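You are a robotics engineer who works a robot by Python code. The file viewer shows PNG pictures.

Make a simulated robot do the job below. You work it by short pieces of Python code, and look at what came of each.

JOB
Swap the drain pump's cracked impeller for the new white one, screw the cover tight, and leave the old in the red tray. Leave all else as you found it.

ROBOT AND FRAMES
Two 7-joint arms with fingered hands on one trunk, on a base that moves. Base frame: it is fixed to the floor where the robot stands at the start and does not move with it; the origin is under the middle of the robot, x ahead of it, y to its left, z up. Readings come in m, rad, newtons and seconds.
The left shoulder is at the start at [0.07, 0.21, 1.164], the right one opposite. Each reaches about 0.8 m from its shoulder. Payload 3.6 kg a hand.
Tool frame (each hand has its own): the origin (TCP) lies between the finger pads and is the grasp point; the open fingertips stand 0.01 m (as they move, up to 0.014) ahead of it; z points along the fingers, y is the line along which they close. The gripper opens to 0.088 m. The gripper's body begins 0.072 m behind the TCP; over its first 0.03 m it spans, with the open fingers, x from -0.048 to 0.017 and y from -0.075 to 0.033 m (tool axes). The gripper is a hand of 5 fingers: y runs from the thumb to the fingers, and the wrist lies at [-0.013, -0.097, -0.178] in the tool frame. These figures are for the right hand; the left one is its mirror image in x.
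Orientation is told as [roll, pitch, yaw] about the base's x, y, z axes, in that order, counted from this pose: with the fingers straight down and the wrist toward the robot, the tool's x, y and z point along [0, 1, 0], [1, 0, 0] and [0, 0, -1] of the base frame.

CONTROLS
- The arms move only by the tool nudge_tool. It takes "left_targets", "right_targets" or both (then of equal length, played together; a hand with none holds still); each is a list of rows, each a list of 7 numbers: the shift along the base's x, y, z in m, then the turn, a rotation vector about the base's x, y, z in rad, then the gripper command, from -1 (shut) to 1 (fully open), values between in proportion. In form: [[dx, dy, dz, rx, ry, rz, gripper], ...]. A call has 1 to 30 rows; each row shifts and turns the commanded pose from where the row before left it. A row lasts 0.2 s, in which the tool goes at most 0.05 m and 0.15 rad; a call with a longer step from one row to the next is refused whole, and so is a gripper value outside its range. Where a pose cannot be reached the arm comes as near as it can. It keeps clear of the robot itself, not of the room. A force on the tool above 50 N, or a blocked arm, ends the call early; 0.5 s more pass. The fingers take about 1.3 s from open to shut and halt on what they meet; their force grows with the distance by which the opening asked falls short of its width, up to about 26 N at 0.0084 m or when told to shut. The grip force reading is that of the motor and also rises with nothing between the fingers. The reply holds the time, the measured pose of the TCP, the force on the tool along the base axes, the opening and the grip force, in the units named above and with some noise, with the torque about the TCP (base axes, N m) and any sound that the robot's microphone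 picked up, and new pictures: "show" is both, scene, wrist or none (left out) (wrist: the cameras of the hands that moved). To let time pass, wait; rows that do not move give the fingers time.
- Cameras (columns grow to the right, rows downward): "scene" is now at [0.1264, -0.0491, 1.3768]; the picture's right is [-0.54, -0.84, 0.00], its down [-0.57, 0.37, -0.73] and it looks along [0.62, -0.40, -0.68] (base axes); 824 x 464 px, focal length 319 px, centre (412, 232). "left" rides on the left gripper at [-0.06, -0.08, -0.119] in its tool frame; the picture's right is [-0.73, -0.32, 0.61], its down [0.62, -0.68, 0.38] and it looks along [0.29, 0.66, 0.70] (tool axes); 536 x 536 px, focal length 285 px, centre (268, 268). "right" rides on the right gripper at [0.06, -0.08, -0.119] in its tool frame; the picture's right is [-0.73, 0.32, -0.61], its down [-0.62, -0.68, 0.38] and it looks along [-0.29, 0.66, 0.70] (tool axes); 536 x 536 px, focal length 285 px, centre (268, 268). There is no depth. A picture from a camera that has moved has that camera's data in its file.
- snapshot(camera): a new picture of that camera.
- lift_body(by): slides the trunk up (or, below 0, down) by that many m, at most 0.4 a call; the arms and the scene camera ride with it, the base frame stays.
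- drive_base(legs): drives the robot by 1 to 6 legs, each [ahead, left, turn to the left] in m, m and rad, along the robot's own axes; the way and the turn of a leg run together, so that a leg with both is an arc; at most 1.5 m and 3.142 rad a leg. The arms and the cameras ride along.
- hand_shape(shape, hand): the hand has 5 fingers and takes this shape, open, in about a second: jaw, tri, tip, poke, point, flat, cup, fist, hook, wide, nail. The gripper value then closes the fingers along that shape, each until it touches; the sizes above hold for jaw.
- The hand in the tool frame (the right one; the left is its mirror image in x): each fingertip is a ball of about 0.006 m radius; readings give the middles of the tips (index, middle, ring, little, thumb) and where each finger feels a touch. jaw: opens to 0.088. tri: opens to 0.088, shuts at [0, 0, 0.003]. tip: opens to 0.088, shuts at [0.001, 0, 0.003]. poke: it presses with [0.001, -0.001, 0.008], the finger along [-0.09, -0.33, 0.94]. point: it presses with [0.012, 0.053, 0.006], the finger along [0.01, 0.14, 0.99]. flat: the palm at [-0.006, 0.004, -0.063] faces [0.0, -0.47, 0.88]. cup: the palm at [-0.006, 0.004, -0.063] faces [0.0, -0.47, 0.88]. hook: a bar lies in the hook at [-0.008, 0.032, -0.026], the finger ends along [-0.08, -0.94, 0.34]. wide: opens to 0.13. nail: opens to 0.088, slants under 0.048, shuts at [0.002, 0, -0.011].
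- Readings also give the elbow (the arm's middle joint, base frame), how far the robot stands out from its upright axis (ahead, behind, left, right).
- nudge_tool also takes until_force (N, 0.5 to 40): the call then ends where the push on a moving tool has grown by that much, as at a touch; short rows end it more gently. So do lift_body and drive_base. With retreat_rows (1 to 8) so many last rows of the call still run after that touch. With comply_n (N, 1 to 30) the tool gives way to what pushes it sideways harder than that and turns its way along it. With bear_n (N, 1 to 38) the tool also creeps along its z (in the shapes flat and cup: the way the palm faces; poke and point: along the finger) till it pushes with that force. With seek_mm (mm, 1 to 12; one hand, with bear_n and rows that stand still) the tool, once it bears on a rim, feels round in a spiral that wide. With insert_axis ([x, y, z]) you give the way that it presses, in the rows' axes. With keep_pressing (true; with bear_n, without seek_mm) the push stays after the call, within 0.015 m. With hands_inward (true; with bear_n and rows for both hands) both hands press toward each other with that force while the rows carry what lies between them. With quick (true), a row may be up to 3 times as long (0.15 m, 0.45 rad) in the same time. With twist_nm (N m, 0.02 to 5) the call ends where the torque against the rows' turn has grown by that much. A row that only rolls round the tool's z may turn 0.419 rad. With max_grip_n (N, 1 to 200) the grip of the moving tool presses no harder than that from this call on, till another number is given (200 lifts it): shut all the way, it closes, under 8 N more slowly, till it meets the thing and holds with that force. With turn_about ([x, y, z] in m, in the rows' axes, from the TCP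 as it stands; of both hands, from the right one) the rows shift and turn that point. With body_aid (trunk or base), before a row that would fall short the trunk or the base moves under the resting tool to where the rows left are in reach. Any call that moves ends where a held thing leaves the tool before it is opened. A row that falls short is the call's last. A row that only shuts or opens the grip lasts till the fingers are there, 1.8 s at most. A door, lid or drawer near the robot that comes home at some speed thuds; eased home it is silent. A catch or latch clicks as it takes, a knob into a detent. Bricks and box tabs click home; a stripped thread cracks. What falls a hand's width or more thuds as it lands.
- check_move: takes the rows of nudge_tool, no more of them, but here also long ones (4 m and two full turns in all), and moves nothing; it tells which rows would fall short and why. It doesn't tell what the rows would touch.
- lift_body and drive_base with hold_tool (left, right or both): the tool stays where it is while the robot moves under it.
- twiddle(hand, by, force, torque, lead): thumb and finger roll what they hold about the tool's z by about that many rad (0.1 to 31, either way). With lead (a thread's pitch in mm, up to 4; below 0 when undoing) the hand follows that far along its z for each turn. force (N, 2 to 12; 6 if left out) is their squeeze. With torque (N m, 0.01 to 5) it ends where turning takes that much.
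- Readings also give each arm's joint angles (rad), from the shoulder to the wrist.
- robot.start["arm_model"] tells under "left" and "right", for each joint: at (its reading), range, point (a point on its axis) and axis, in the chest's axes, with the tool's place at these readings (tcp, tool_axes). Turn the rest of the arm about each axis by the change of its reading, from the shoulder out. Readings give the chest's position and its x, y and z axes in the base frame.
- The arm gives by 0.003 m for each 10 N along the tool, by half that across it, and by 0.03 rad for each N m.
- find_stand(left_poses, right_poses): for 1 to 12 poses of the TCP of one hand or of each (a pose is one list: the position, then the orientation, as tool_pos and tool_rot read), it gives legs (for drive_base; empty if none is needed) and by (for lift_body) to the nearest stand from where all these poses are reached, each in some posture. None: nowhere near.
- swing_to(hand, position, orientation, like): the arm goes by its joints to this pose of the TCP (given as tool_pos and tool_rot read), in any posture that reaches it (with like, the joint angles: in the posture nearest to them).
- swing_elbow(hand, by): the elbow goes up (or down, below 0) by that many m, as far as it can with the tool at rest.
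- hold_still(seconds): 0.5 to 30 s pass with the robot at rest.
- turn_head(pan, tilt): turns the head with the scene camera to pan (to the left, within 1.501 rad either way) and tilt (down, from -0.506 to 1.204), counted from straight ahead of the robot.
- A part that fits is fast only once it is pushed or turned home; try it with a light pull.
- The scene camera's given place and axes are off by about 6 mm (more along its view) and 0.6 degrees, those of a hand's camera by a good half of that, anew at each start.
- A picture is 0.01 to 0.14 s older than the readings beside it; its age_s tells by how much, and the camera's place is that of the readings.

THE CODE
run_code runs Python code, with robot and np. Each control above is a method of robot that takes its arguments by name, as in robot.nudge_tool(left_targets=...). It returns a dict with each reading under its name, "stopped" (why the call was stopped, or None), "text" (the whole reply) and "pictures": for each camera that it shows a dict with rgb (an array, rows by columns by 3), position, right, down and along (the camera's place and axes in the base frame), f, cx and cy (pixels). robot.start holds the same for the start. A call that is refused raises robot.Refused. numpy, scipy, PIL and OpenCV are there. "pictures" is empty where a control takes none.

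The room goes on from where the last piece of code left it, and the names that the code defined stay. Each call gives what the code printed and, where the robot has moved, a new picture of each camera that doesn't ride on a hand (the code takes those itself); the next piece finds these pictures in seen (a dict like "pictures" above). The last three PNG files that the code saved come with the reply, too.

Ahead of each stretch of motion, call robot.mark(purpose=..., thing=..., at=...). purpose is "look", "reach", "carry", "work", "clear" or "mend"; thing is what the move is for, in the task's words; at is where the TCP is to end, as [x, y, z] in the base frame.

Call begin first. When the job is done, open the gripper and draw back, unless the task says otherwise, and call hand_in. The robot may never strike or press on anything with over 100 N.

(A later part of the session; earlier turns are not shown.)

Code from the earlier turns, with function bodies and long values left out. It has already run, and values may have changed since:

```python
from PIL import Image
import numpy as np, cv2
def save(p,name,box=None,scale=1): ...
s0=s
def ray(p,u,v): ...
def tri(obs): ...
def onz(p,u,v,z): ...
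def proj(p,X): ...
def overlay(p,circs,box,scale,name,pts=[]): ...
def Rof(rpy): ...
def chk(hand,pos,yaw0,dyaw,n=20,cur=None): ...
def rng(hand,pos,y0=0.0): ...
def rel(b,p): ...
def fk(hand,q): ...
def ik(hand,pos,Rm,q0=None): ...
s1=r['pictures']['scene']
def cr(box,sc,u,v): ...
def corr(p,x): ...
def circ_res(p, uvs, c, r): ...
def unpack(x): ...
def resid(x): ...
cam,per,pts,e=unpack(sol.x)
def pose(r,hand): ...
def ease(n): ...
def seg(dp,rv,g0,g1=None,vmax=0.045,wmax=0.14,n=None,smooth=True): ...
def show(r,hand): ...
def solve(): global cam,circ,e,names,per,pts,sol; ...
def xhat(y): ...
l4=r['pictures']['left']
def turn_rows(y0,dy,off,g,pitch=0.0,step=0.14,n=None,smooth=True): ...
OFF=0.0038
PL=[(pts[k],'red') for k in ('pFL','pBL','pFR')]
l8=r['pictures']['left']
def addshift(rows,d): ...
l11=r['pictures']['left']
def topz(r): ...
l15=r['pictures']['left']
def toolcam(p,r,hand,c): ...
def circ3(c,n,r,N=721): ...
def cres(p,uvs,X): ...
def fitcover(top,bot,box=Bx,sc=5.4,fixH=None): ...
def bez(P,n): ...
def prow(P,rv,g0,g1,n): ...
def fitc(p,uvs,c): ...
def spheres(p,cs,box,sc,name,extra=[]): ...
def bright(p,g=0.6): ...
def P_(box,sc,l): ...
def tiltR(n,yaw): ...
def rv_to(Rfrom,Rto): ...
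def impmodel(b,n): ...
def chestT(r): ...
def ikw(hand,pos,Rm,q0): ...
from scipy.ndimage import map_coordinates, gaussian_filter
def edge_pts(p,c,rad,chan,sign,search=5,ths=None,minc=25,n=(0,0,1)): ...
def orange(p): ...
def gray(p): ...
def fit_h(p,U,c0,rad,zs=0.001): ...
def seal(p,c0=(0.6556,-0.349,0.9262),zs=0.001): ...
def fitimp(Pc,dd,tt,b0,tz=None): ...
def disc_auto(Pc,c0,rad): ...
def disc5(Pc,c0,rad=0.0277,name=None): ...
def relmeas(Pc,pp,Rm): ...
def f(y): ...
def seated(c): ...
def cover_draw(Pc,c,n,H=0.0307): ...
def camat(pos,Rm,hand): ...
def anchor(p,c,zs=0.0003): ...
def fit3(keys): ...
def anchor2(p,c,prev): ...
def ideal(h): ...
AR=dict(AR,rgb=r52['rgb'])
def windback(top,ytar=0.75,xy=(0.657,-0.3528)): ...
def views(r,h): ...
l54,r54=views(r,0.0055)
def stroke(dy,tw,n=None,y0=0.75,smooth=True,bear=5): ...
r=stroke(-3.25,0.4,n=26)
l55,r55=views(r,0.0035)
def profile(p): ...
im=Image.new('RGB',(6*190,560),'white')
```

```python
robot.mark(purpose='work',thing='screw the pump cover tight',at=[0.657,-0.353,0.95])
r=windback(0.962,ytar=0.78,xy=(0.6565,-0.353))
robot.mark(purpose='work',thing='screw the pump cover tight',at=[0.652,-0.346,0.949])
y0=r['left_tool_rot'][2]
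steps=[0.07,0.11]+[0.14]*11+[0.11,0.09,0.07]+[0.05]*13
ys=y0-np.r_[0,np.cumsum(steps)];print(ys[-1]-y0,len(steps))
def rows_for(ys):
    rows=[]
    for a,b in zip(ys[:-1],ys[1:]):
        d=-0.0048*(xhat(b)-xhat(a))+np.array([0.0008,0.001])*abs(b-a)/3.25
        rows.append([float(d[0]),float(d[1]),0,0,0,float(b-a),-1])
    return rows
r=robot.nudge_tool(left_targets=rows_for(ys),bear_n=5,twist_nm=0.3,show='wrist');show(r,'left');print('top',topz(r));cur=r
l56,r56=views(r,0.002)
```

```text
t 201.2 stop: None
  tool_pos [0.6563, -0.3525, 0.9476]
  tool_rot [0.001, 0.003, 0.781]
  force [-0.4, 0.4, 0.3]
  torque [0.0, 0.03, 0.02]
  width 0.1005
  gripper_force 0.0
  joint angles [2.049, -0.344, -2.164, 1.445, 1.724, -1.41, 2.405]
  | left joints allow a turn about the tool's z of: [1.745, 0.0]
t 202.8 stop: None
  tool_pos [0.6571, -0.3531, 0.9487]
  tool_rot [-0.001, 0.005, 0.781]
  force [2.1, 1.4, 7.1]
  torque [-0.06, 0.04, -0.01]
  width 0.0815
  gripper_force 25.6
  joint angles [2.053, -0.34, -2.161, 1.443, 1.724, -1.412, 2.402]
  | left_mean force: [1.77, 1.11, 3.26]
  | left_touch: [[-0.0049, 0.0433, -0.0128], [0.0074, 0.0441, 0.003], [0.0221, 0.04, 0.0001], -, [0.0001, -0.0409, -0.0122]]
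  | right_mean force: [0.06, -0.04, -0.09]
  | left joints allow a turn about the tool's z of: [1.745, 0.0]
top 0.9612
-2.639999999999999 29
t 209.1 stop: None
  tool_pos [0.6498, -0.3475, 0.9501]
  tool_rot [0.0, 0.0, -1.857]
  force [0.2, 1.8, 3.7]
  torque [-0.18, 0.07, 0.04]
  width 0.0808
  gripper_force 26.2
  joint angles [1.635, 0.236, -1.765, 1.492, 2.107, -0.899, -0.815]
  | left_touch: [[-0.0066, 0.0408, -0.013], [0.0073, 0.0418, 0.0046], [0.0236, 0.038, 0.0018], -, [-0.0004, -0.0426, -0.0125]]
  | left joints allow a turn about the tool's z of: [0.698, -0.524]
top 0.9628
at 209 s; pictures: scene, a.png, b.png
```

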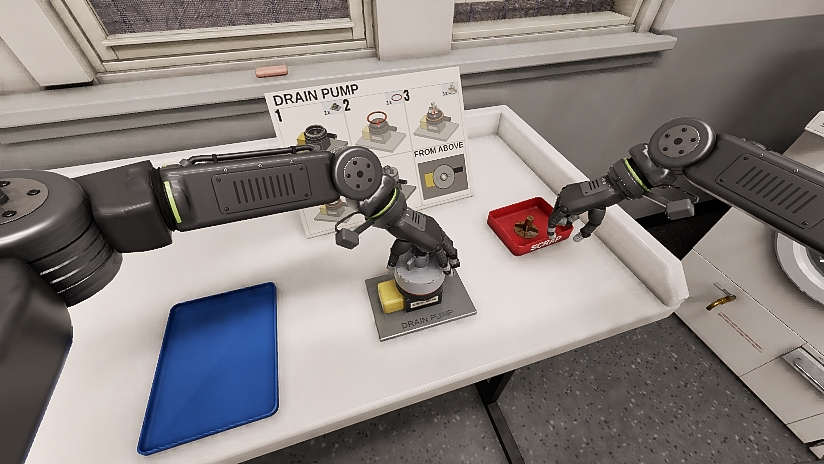

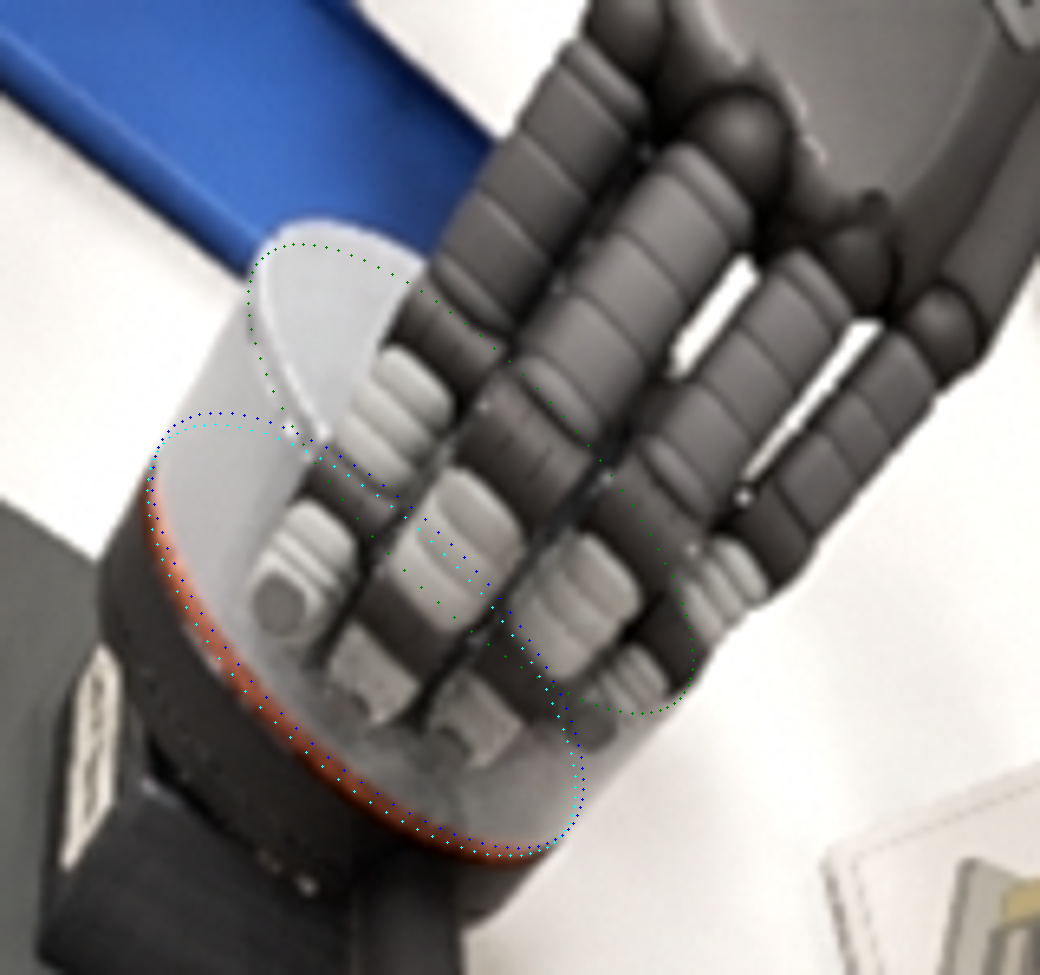

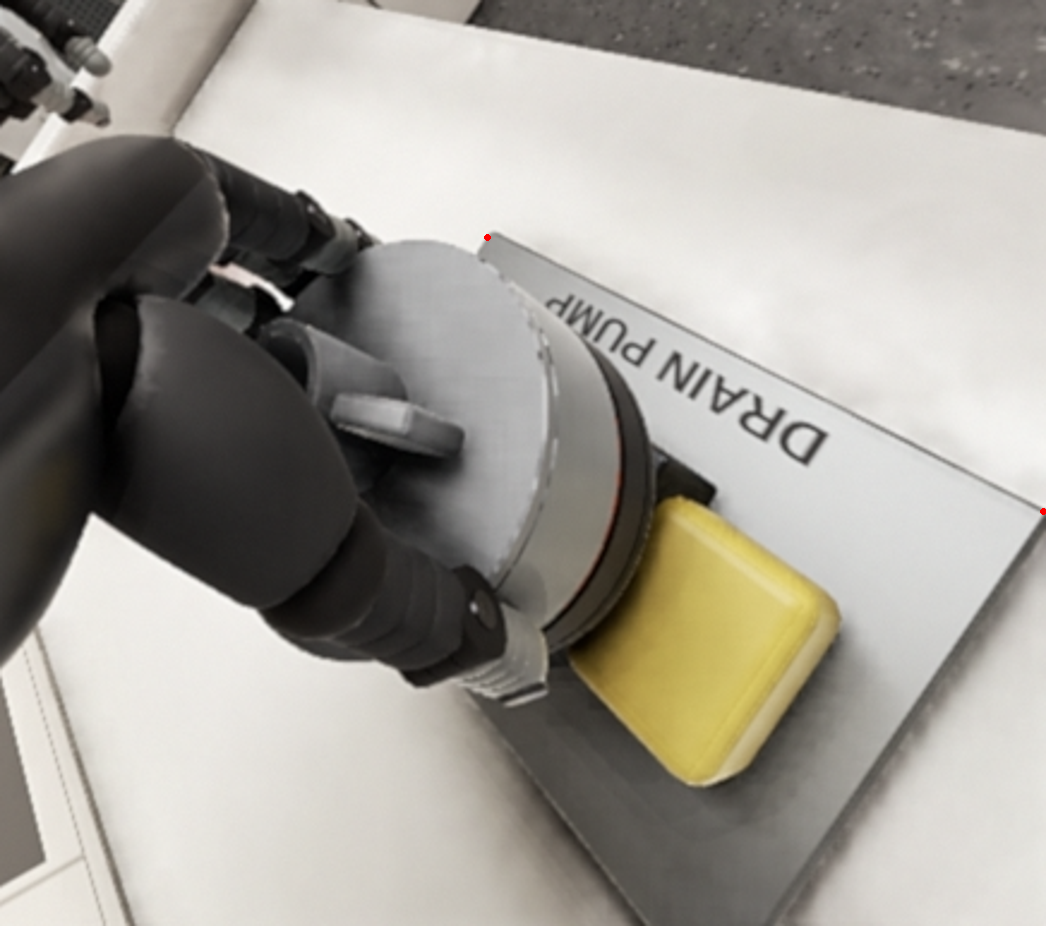

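```python
y0=cur['left_tool_rot'][2]
ys=y0-0.035*np.arange(0,20)
r=robot.nudge_tool(left_targets=rows_for(ys),bear_n=5,twist_nm=0.4,show='wrist');show(r,'left');print('top',topz(r));cur=r
l57,r57=views(r,0.002)
```

```text
t 213.3 stop: stopped in row 16 (left hand): the torque grew by the amount asked; the commanded pose is now the measured one
  tool_pos [0.6509, -0.3447, 0.9498]
  tool_rot [0.002, -0.007, -2.357]
  force [-1.6, 0.4, 0.9]
  torque [-0.05, 0.01, 0.35]
  width 0.0815
  gripper_force 25.6
  joint angles [1.536, 0.099, -1.628, 1.203, 2.196, -1.323, -1.363]
  | left_touch: [[-0.0056, 0.0407, -0.0111], [0.0089, 0.0428, 0.0041], [0.0219, 0.0394, 0.001], -, [0.0001, -0.0426, -0.0108]]
  | left joints allow a turn about the tool's z of: [0.175, -1.047]
  | stopped in row 16 (left hand): the torque grew by the amount asked; the commanded pose is now the measured one
top 0.9608
at 213 s; pictures: scene, a.png, b.png
```

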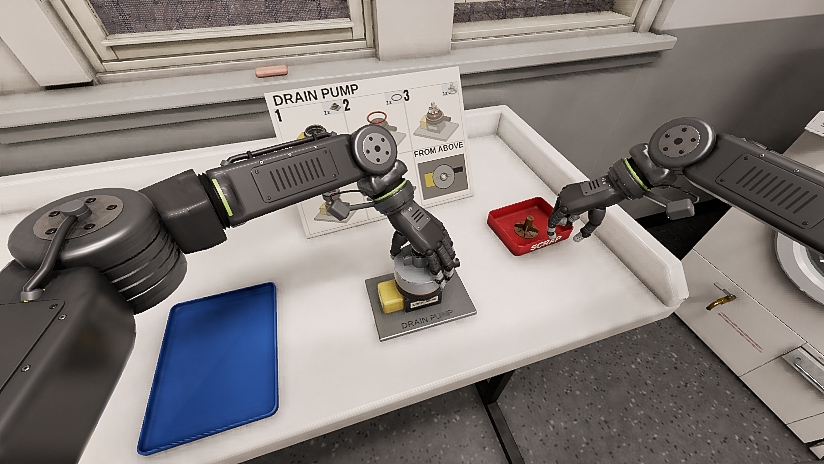

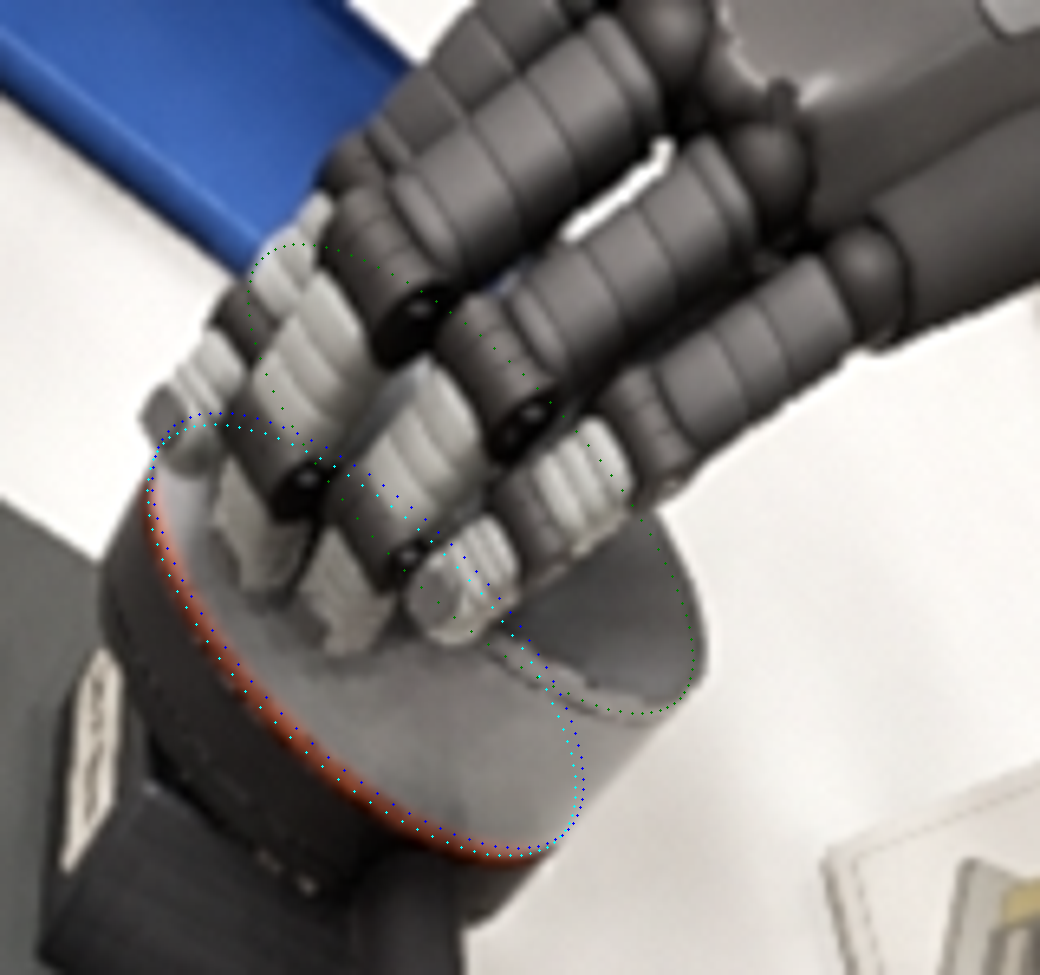

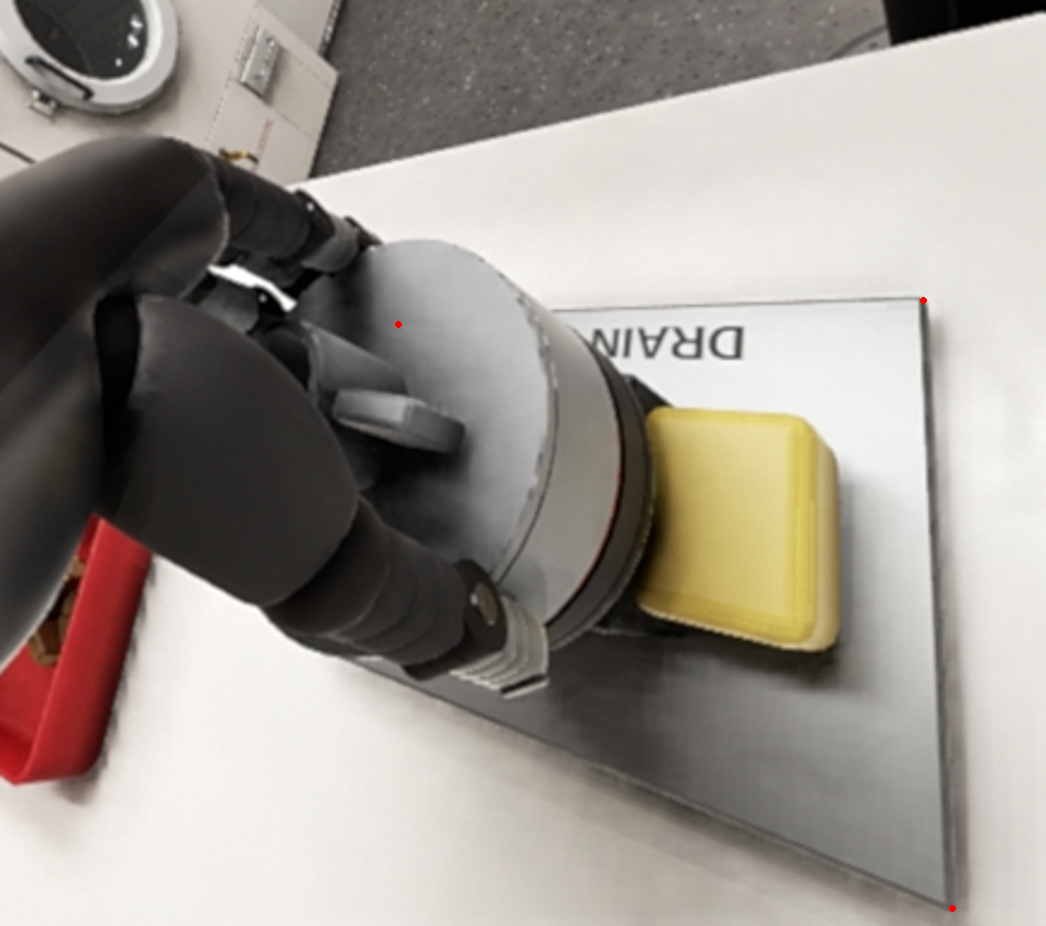

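```python
def wing(p,box,sc,pts_):
    Pc=corr(p,cam['l']);a,b=[onz(Pc,*cr(box,sc,*q),0.979) for q in pts_];d=b-a;return np.degrees(np.arctan2(d[1],d[0]))
y0=cur['left_tool_rot'][2]
ys=y0-0.012*np.arange(0,7)
r=robot.nudge_tool(left_targets=rows_for(ys)+[[0,0,0,0,0,0,-1]]*3,twist_nm=0.45,show='wrist');show(r,'left');cur=r
l58=robot.snapshot(camera='left')['pictures']['left']
# top-down rectified views at the wings' height
def topdown(p,z,c=(0.654,-0.347),half=0.05,N=400):
    Pc=corr(p,cam['l']);g=np.linspace(half,-half,N);X,Y=np.meshgrid(c[0]+g,c[1]+g,indexing='ij')
    U=proj(Pc,np.stack([X.ravel(),Y.ravel(),np.full(N*N,z)],1)).reshape(N,N,2).astype(np.float32)
    return cv2.remap(np.array(p['rgb']),U[...,0]-.5,U[...,1]-.5,cv2.INTER_CUBIC)
Image.fromarray(np.hstack([topdown(p_,0.979) for p_ in (l4,l57,l58)])).save('a.png')
overlay(corr(l58,cam['l']),[],(100,150,536,536),2.4,'b.png',PL)
```

```text
t 216.6 stop: None
  tool_pos [0.6513, -0.3444, 0.9496]
  tool_rot [0.004, -0.007, -2.414]
  force [-0.5, 4.6, 1.2]
  torque [-0.08, 0.02, 0.72]
  width 0.0817
  gripper_force 26.3
  joint angles [1.606, 0.068, -1.747, 1.166, 2.327, -1.306, -1.473]
  | left_mean force: [-0.29, 3.84, 1.45]
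  | left_touch: [[-0.0061, 0.0411, -0.0101], [0.0089, 0.0433, 0.0044], [0.022, 0.0382, 0.0012], -, [-0.0006, -0.0415, -0.0107]]
  | right_mean force: [0.03, 0.05, -0.1]
  | left joints allow a turn about the tool's z of: [0.175, -1.396]
at 217 s; pictures: scene, a.png, b.png
```

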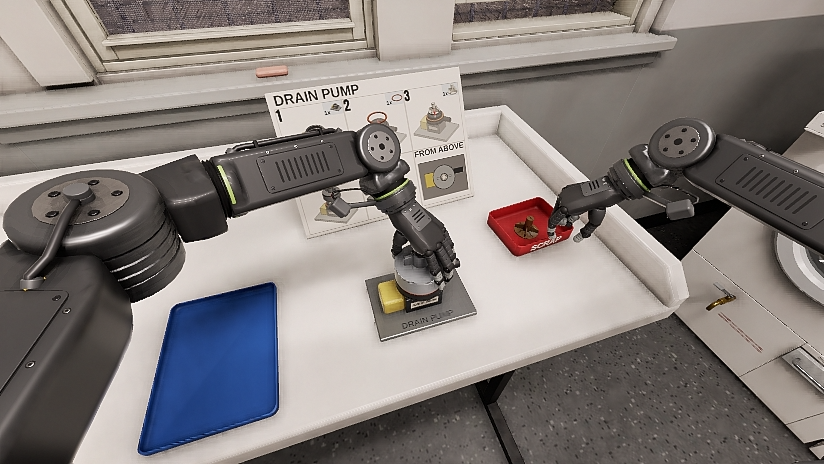

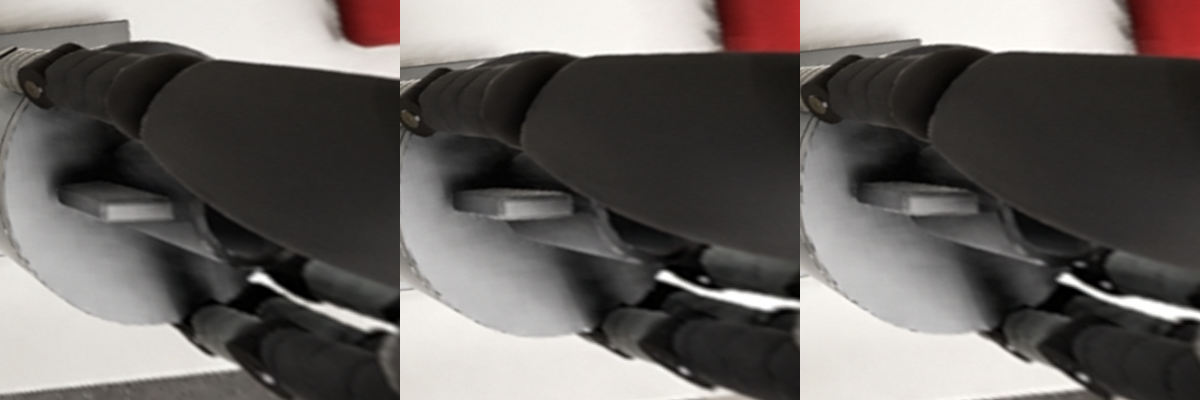

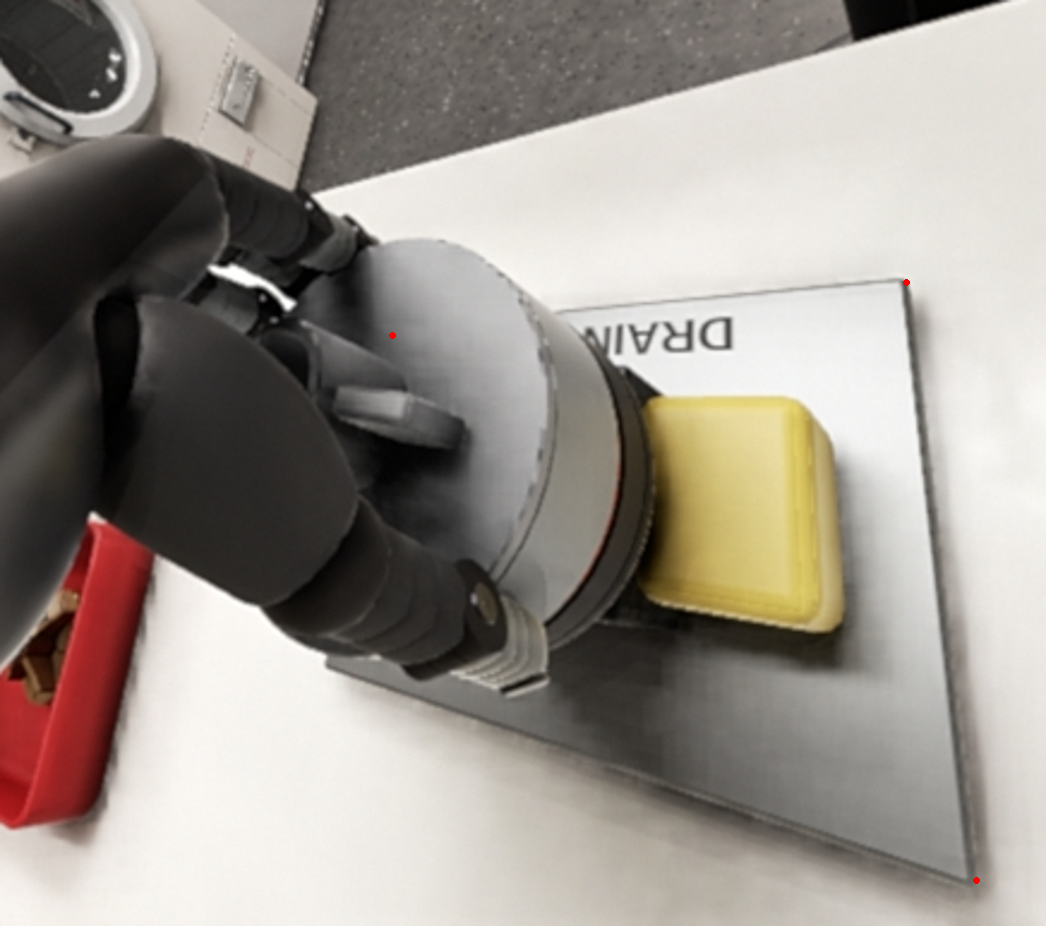

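```python
L=[[0,0,0,0,0,0.01,0.3],[0,0,0,0,0,0,0.7]]
L+=seg([0,0,0.07],[0,0,0.0],0.7,0.8,n=4)
p0=np.array([0.6513,-0.3444,1.0196])
P=[p0,p0+[0,0,0.04],np.array([0.58,-0.2,1.08]),np.array([0.54,-0.12,1.08])]
L2=prow(P,[0,0,1.2],0.8,1.0,12)
print(np.round(np.abs(np.array(L2)).max(0),3))
c=robot.check_move(left_targets=L+L2)
print(c['text'])
```

```text
[0.012 0.025 0.013 0.    0.    0.125 1.   ]
every row is in reach
left fingertips at the last pose, as now bent (base frame): [[0.551, -0.17, 1.078], [0.563, -0.161, 1.076], [0.575, -0.153, 1.079], [0.588, -0.15, 1.094], [0.523, -0.077, 1.077]]
at 217 s; pictures: scene
```

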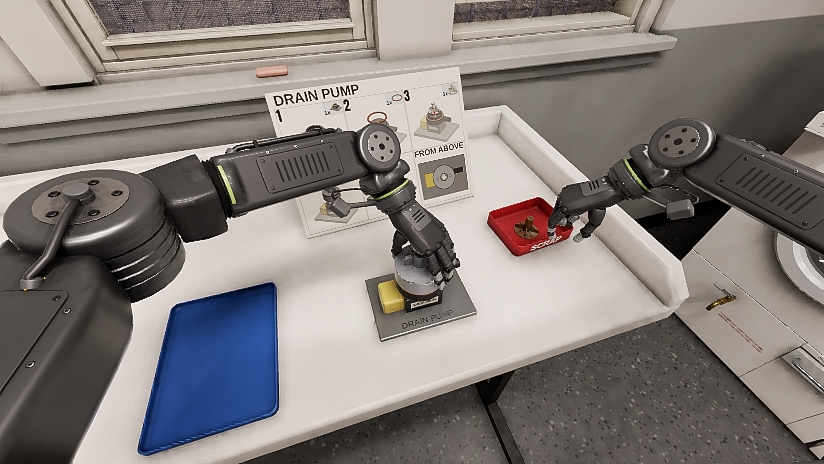

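```python
robot.mark(purpose='clear',thing='cover',at=[0.54,-0.12,1.08])
LL=L+L2
n=len(LL)
RR=seg([-0.06,0.0,0.09],[0,0,-0.3],-0.35,1.0,n=n)
c=robot.check_move(left_targets=LL,right_targets=RR); print(c['text'])
if 'every row is in reach' in c['text']:
    cur=robot.nudge_tool(left_targets=LL,right_targets=RR,show='both')
    show(cur,'left');show(cur,'right')
    save(cur['pictures']['scene'],'fin_scene.png',(300,150,640,370),3)
    save(cur['pictures']['left'],'fin_l.png',None,1.5)
    save(cur['pictures']['right'],'fin_r.png',None,1.5)
```

```text
every row is in reach
left fingertips at the last pose, as now bent (base frame): [[0.551, -0.17, 1.078], [0.563, -0.161, 1.076], [0.575, -0.153, 1.079], [0.588, -0.15, 1.094], [0.523, -0.077, 1.077]]
right fingertips at the last pose, as now bent (base frame): [[0.612, -0.596, 1.052], [0.604, -0.619, 1.095], [0.612, -0.629, 1.102], [0.619, -0.636, 1.107], [0.586, -0.628, 1.053]]
t 221.4 stop: None
  tool_pos [0.5403, -0.1201, 1.0799]
  tool_rot [0.002, -0.004, -1.231]
  force [-0.4, -0.3, -0.2]
  torque [0.01, -0.02, 0.0]
  width 0.1296
  gripper_force 0.1
  joint angles [2.3, 1.168, -1.981, 2.389, 2.004, -0.911, -0.091]
  | left joints allow a turn about the tool's z of: [1.571, -0.349]
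  | right joints allow a turn about the tool's z of: [1.222, -0.349]
t 221.4 stop: None
  tool_pos [0.5984, -0.6105, 1.0555]
  tool_rot [0.008, 0.001, 0.901]
  force [0.2, -0.2, -0.2]
  torque [-0.01, 0.03, 0.01]
  width 0.0831
  gripper_force 0.0
  joint angles [1.326, 1.642, -1.103, 1.986, 2.019, -1.215, -0.564]
  | left joints allow a turn about the tool's z of: [1.571, -0.349]
  | right joints allow a turn about the tool's z of: [1.222, -0.349]
at 221 s; pictures: scene, fin_scene.png, fin_l.png, fin_r.png
```

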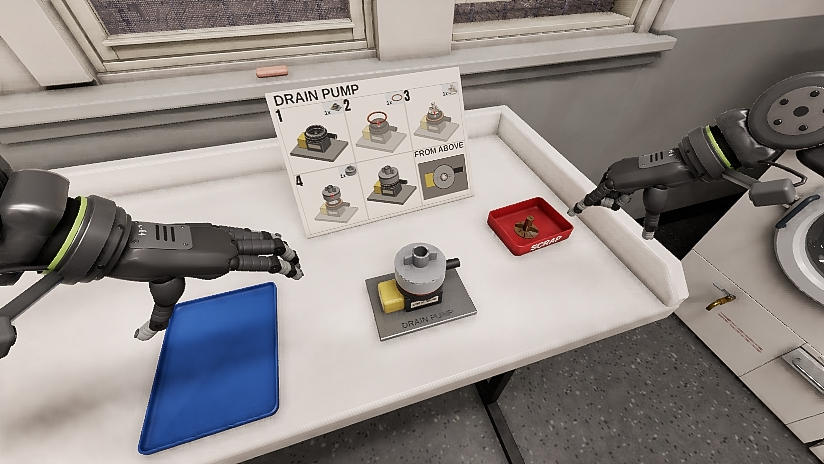

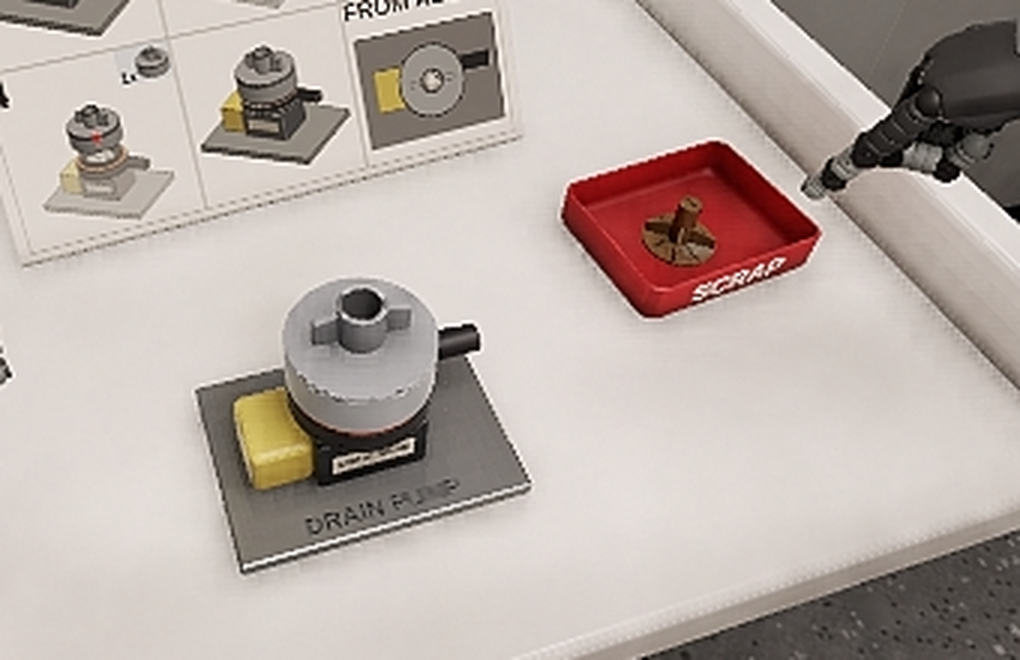

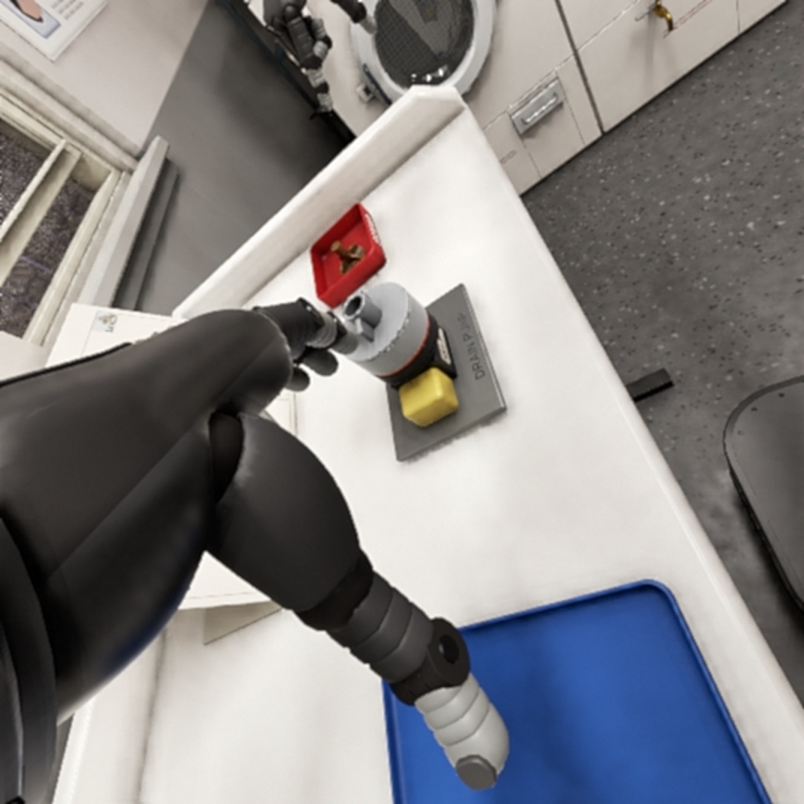

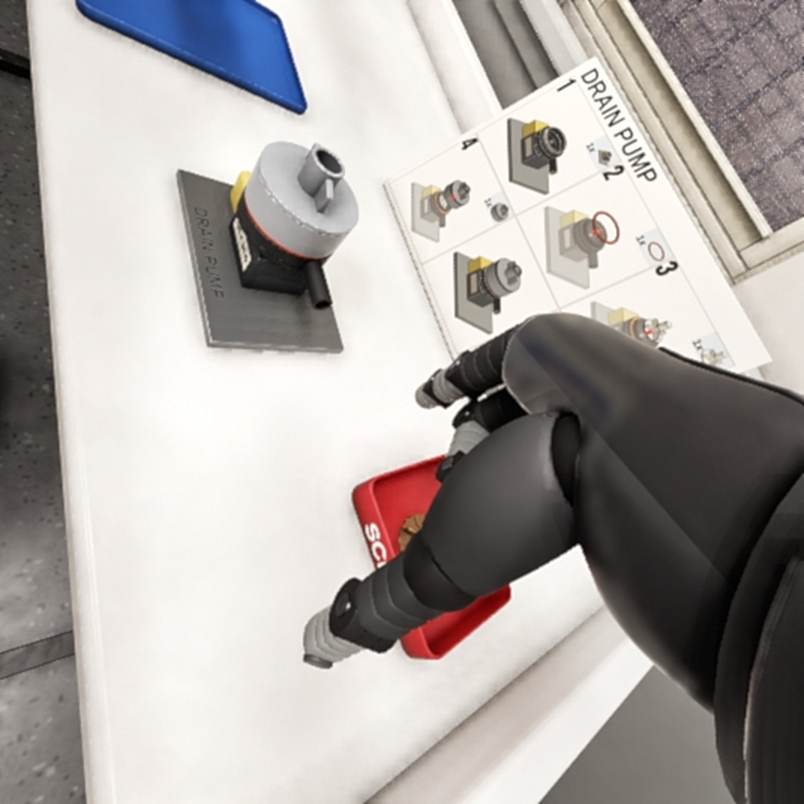

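```python
now=cur['pictures']['scene']
for nm,s in (('s0',s0),('s1',s1),('now',now)):
    p=s if 'rgb' in s else s['scene']
    print(nm,np.round(p['position'],4),np.round(p['along'],3))
a=np.array((s1 if 'rgb' in s1 else s1['scene'])['rgb']).astype(np.uint8);b=np.array(now['rgb']).astype(np.uint8)
save(np.vstack([a,b]),'cmp_all.png',None,1.3)
save(np.hstack([a[225:350,355:490],b[225:350,355:490]]),'cmp_pump.png',None,5)
```

```text
s0 [ 0.1264 -0.0491  1.3768] [ 0.616 -0.396 -0.681]
s1 [ 0.3274 -0.2688  1.3722] [ 0.682 -0.135 -0.719]
now [ 0.327  -0.2679  1.37  ] [ 0.682 -0.135 -0.719]
at 221 s; pictures: cmp_all.png, cmp_pump.png
```

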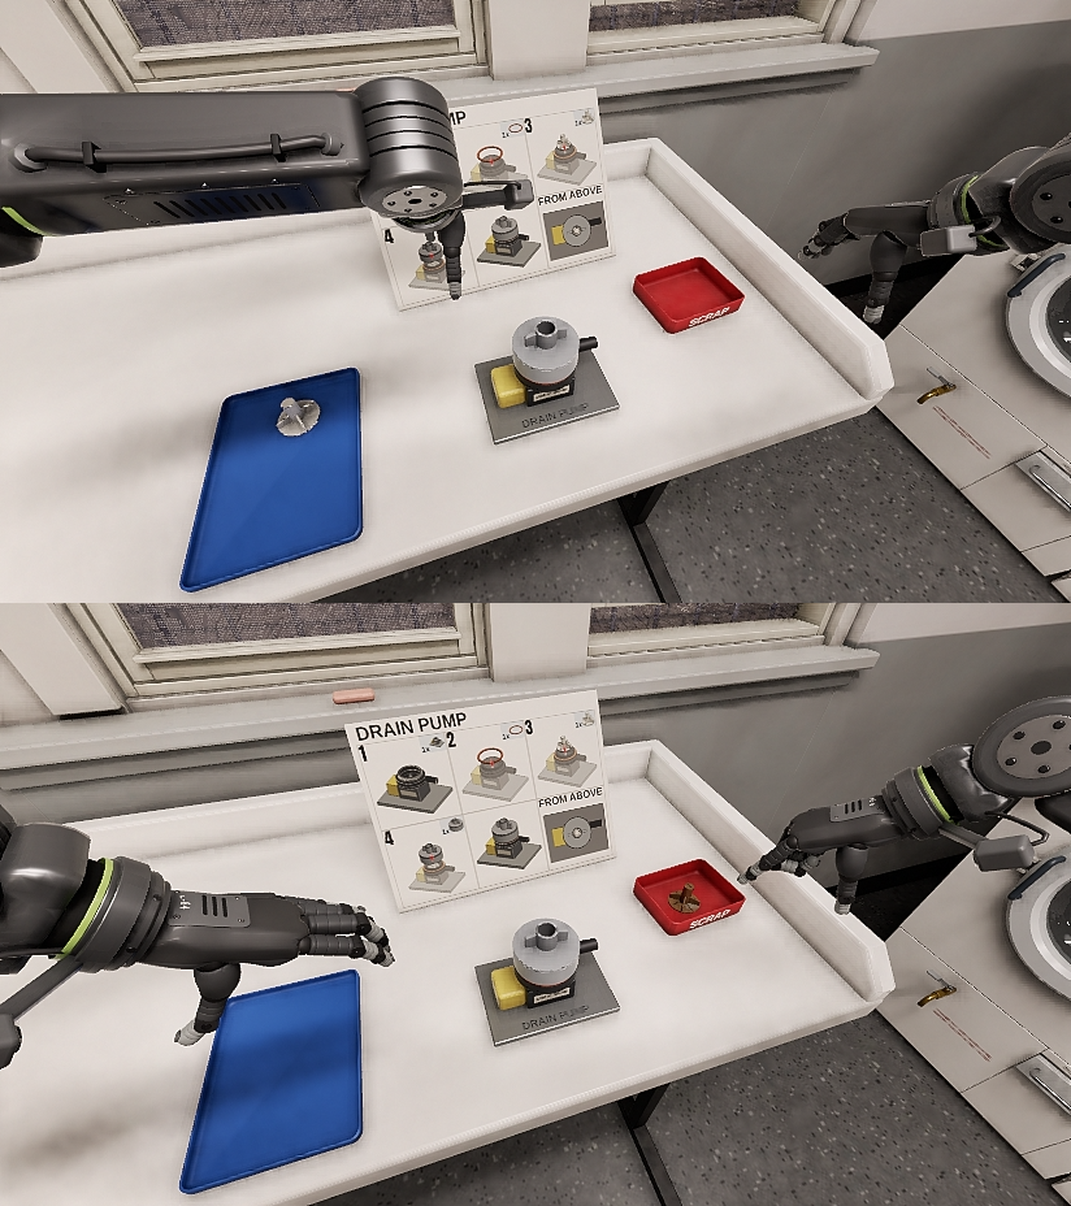

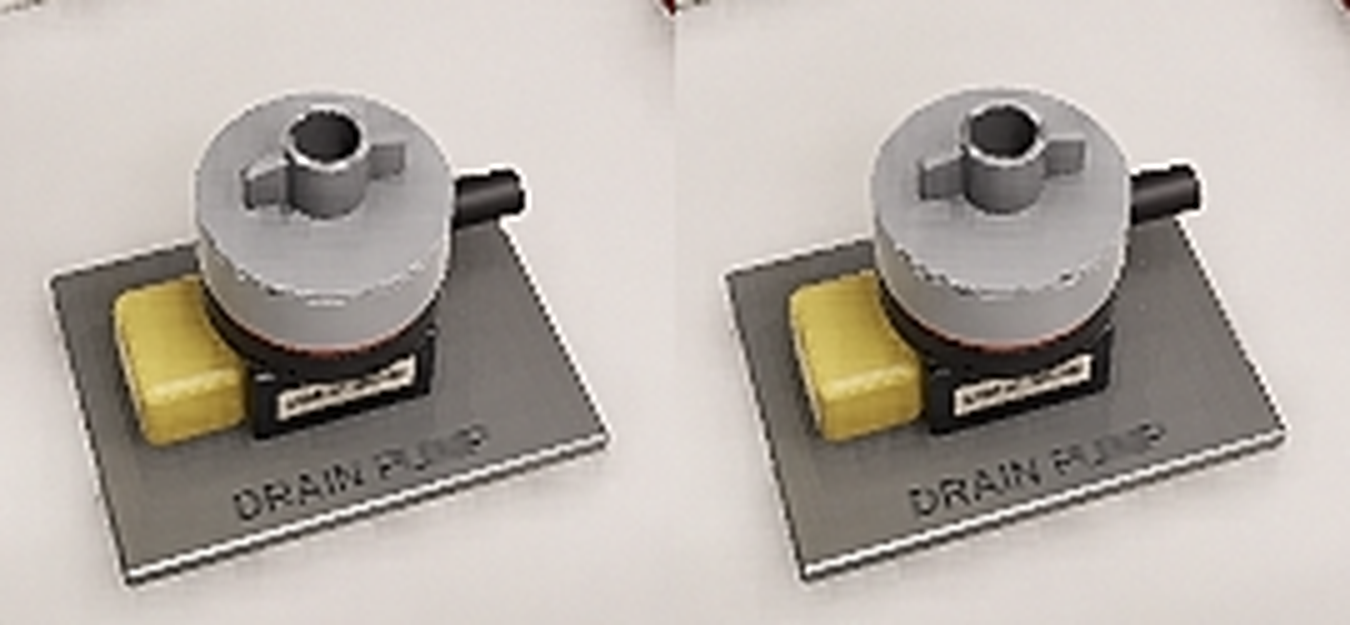

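Request:
hand_in()

```text
Handed in.
```

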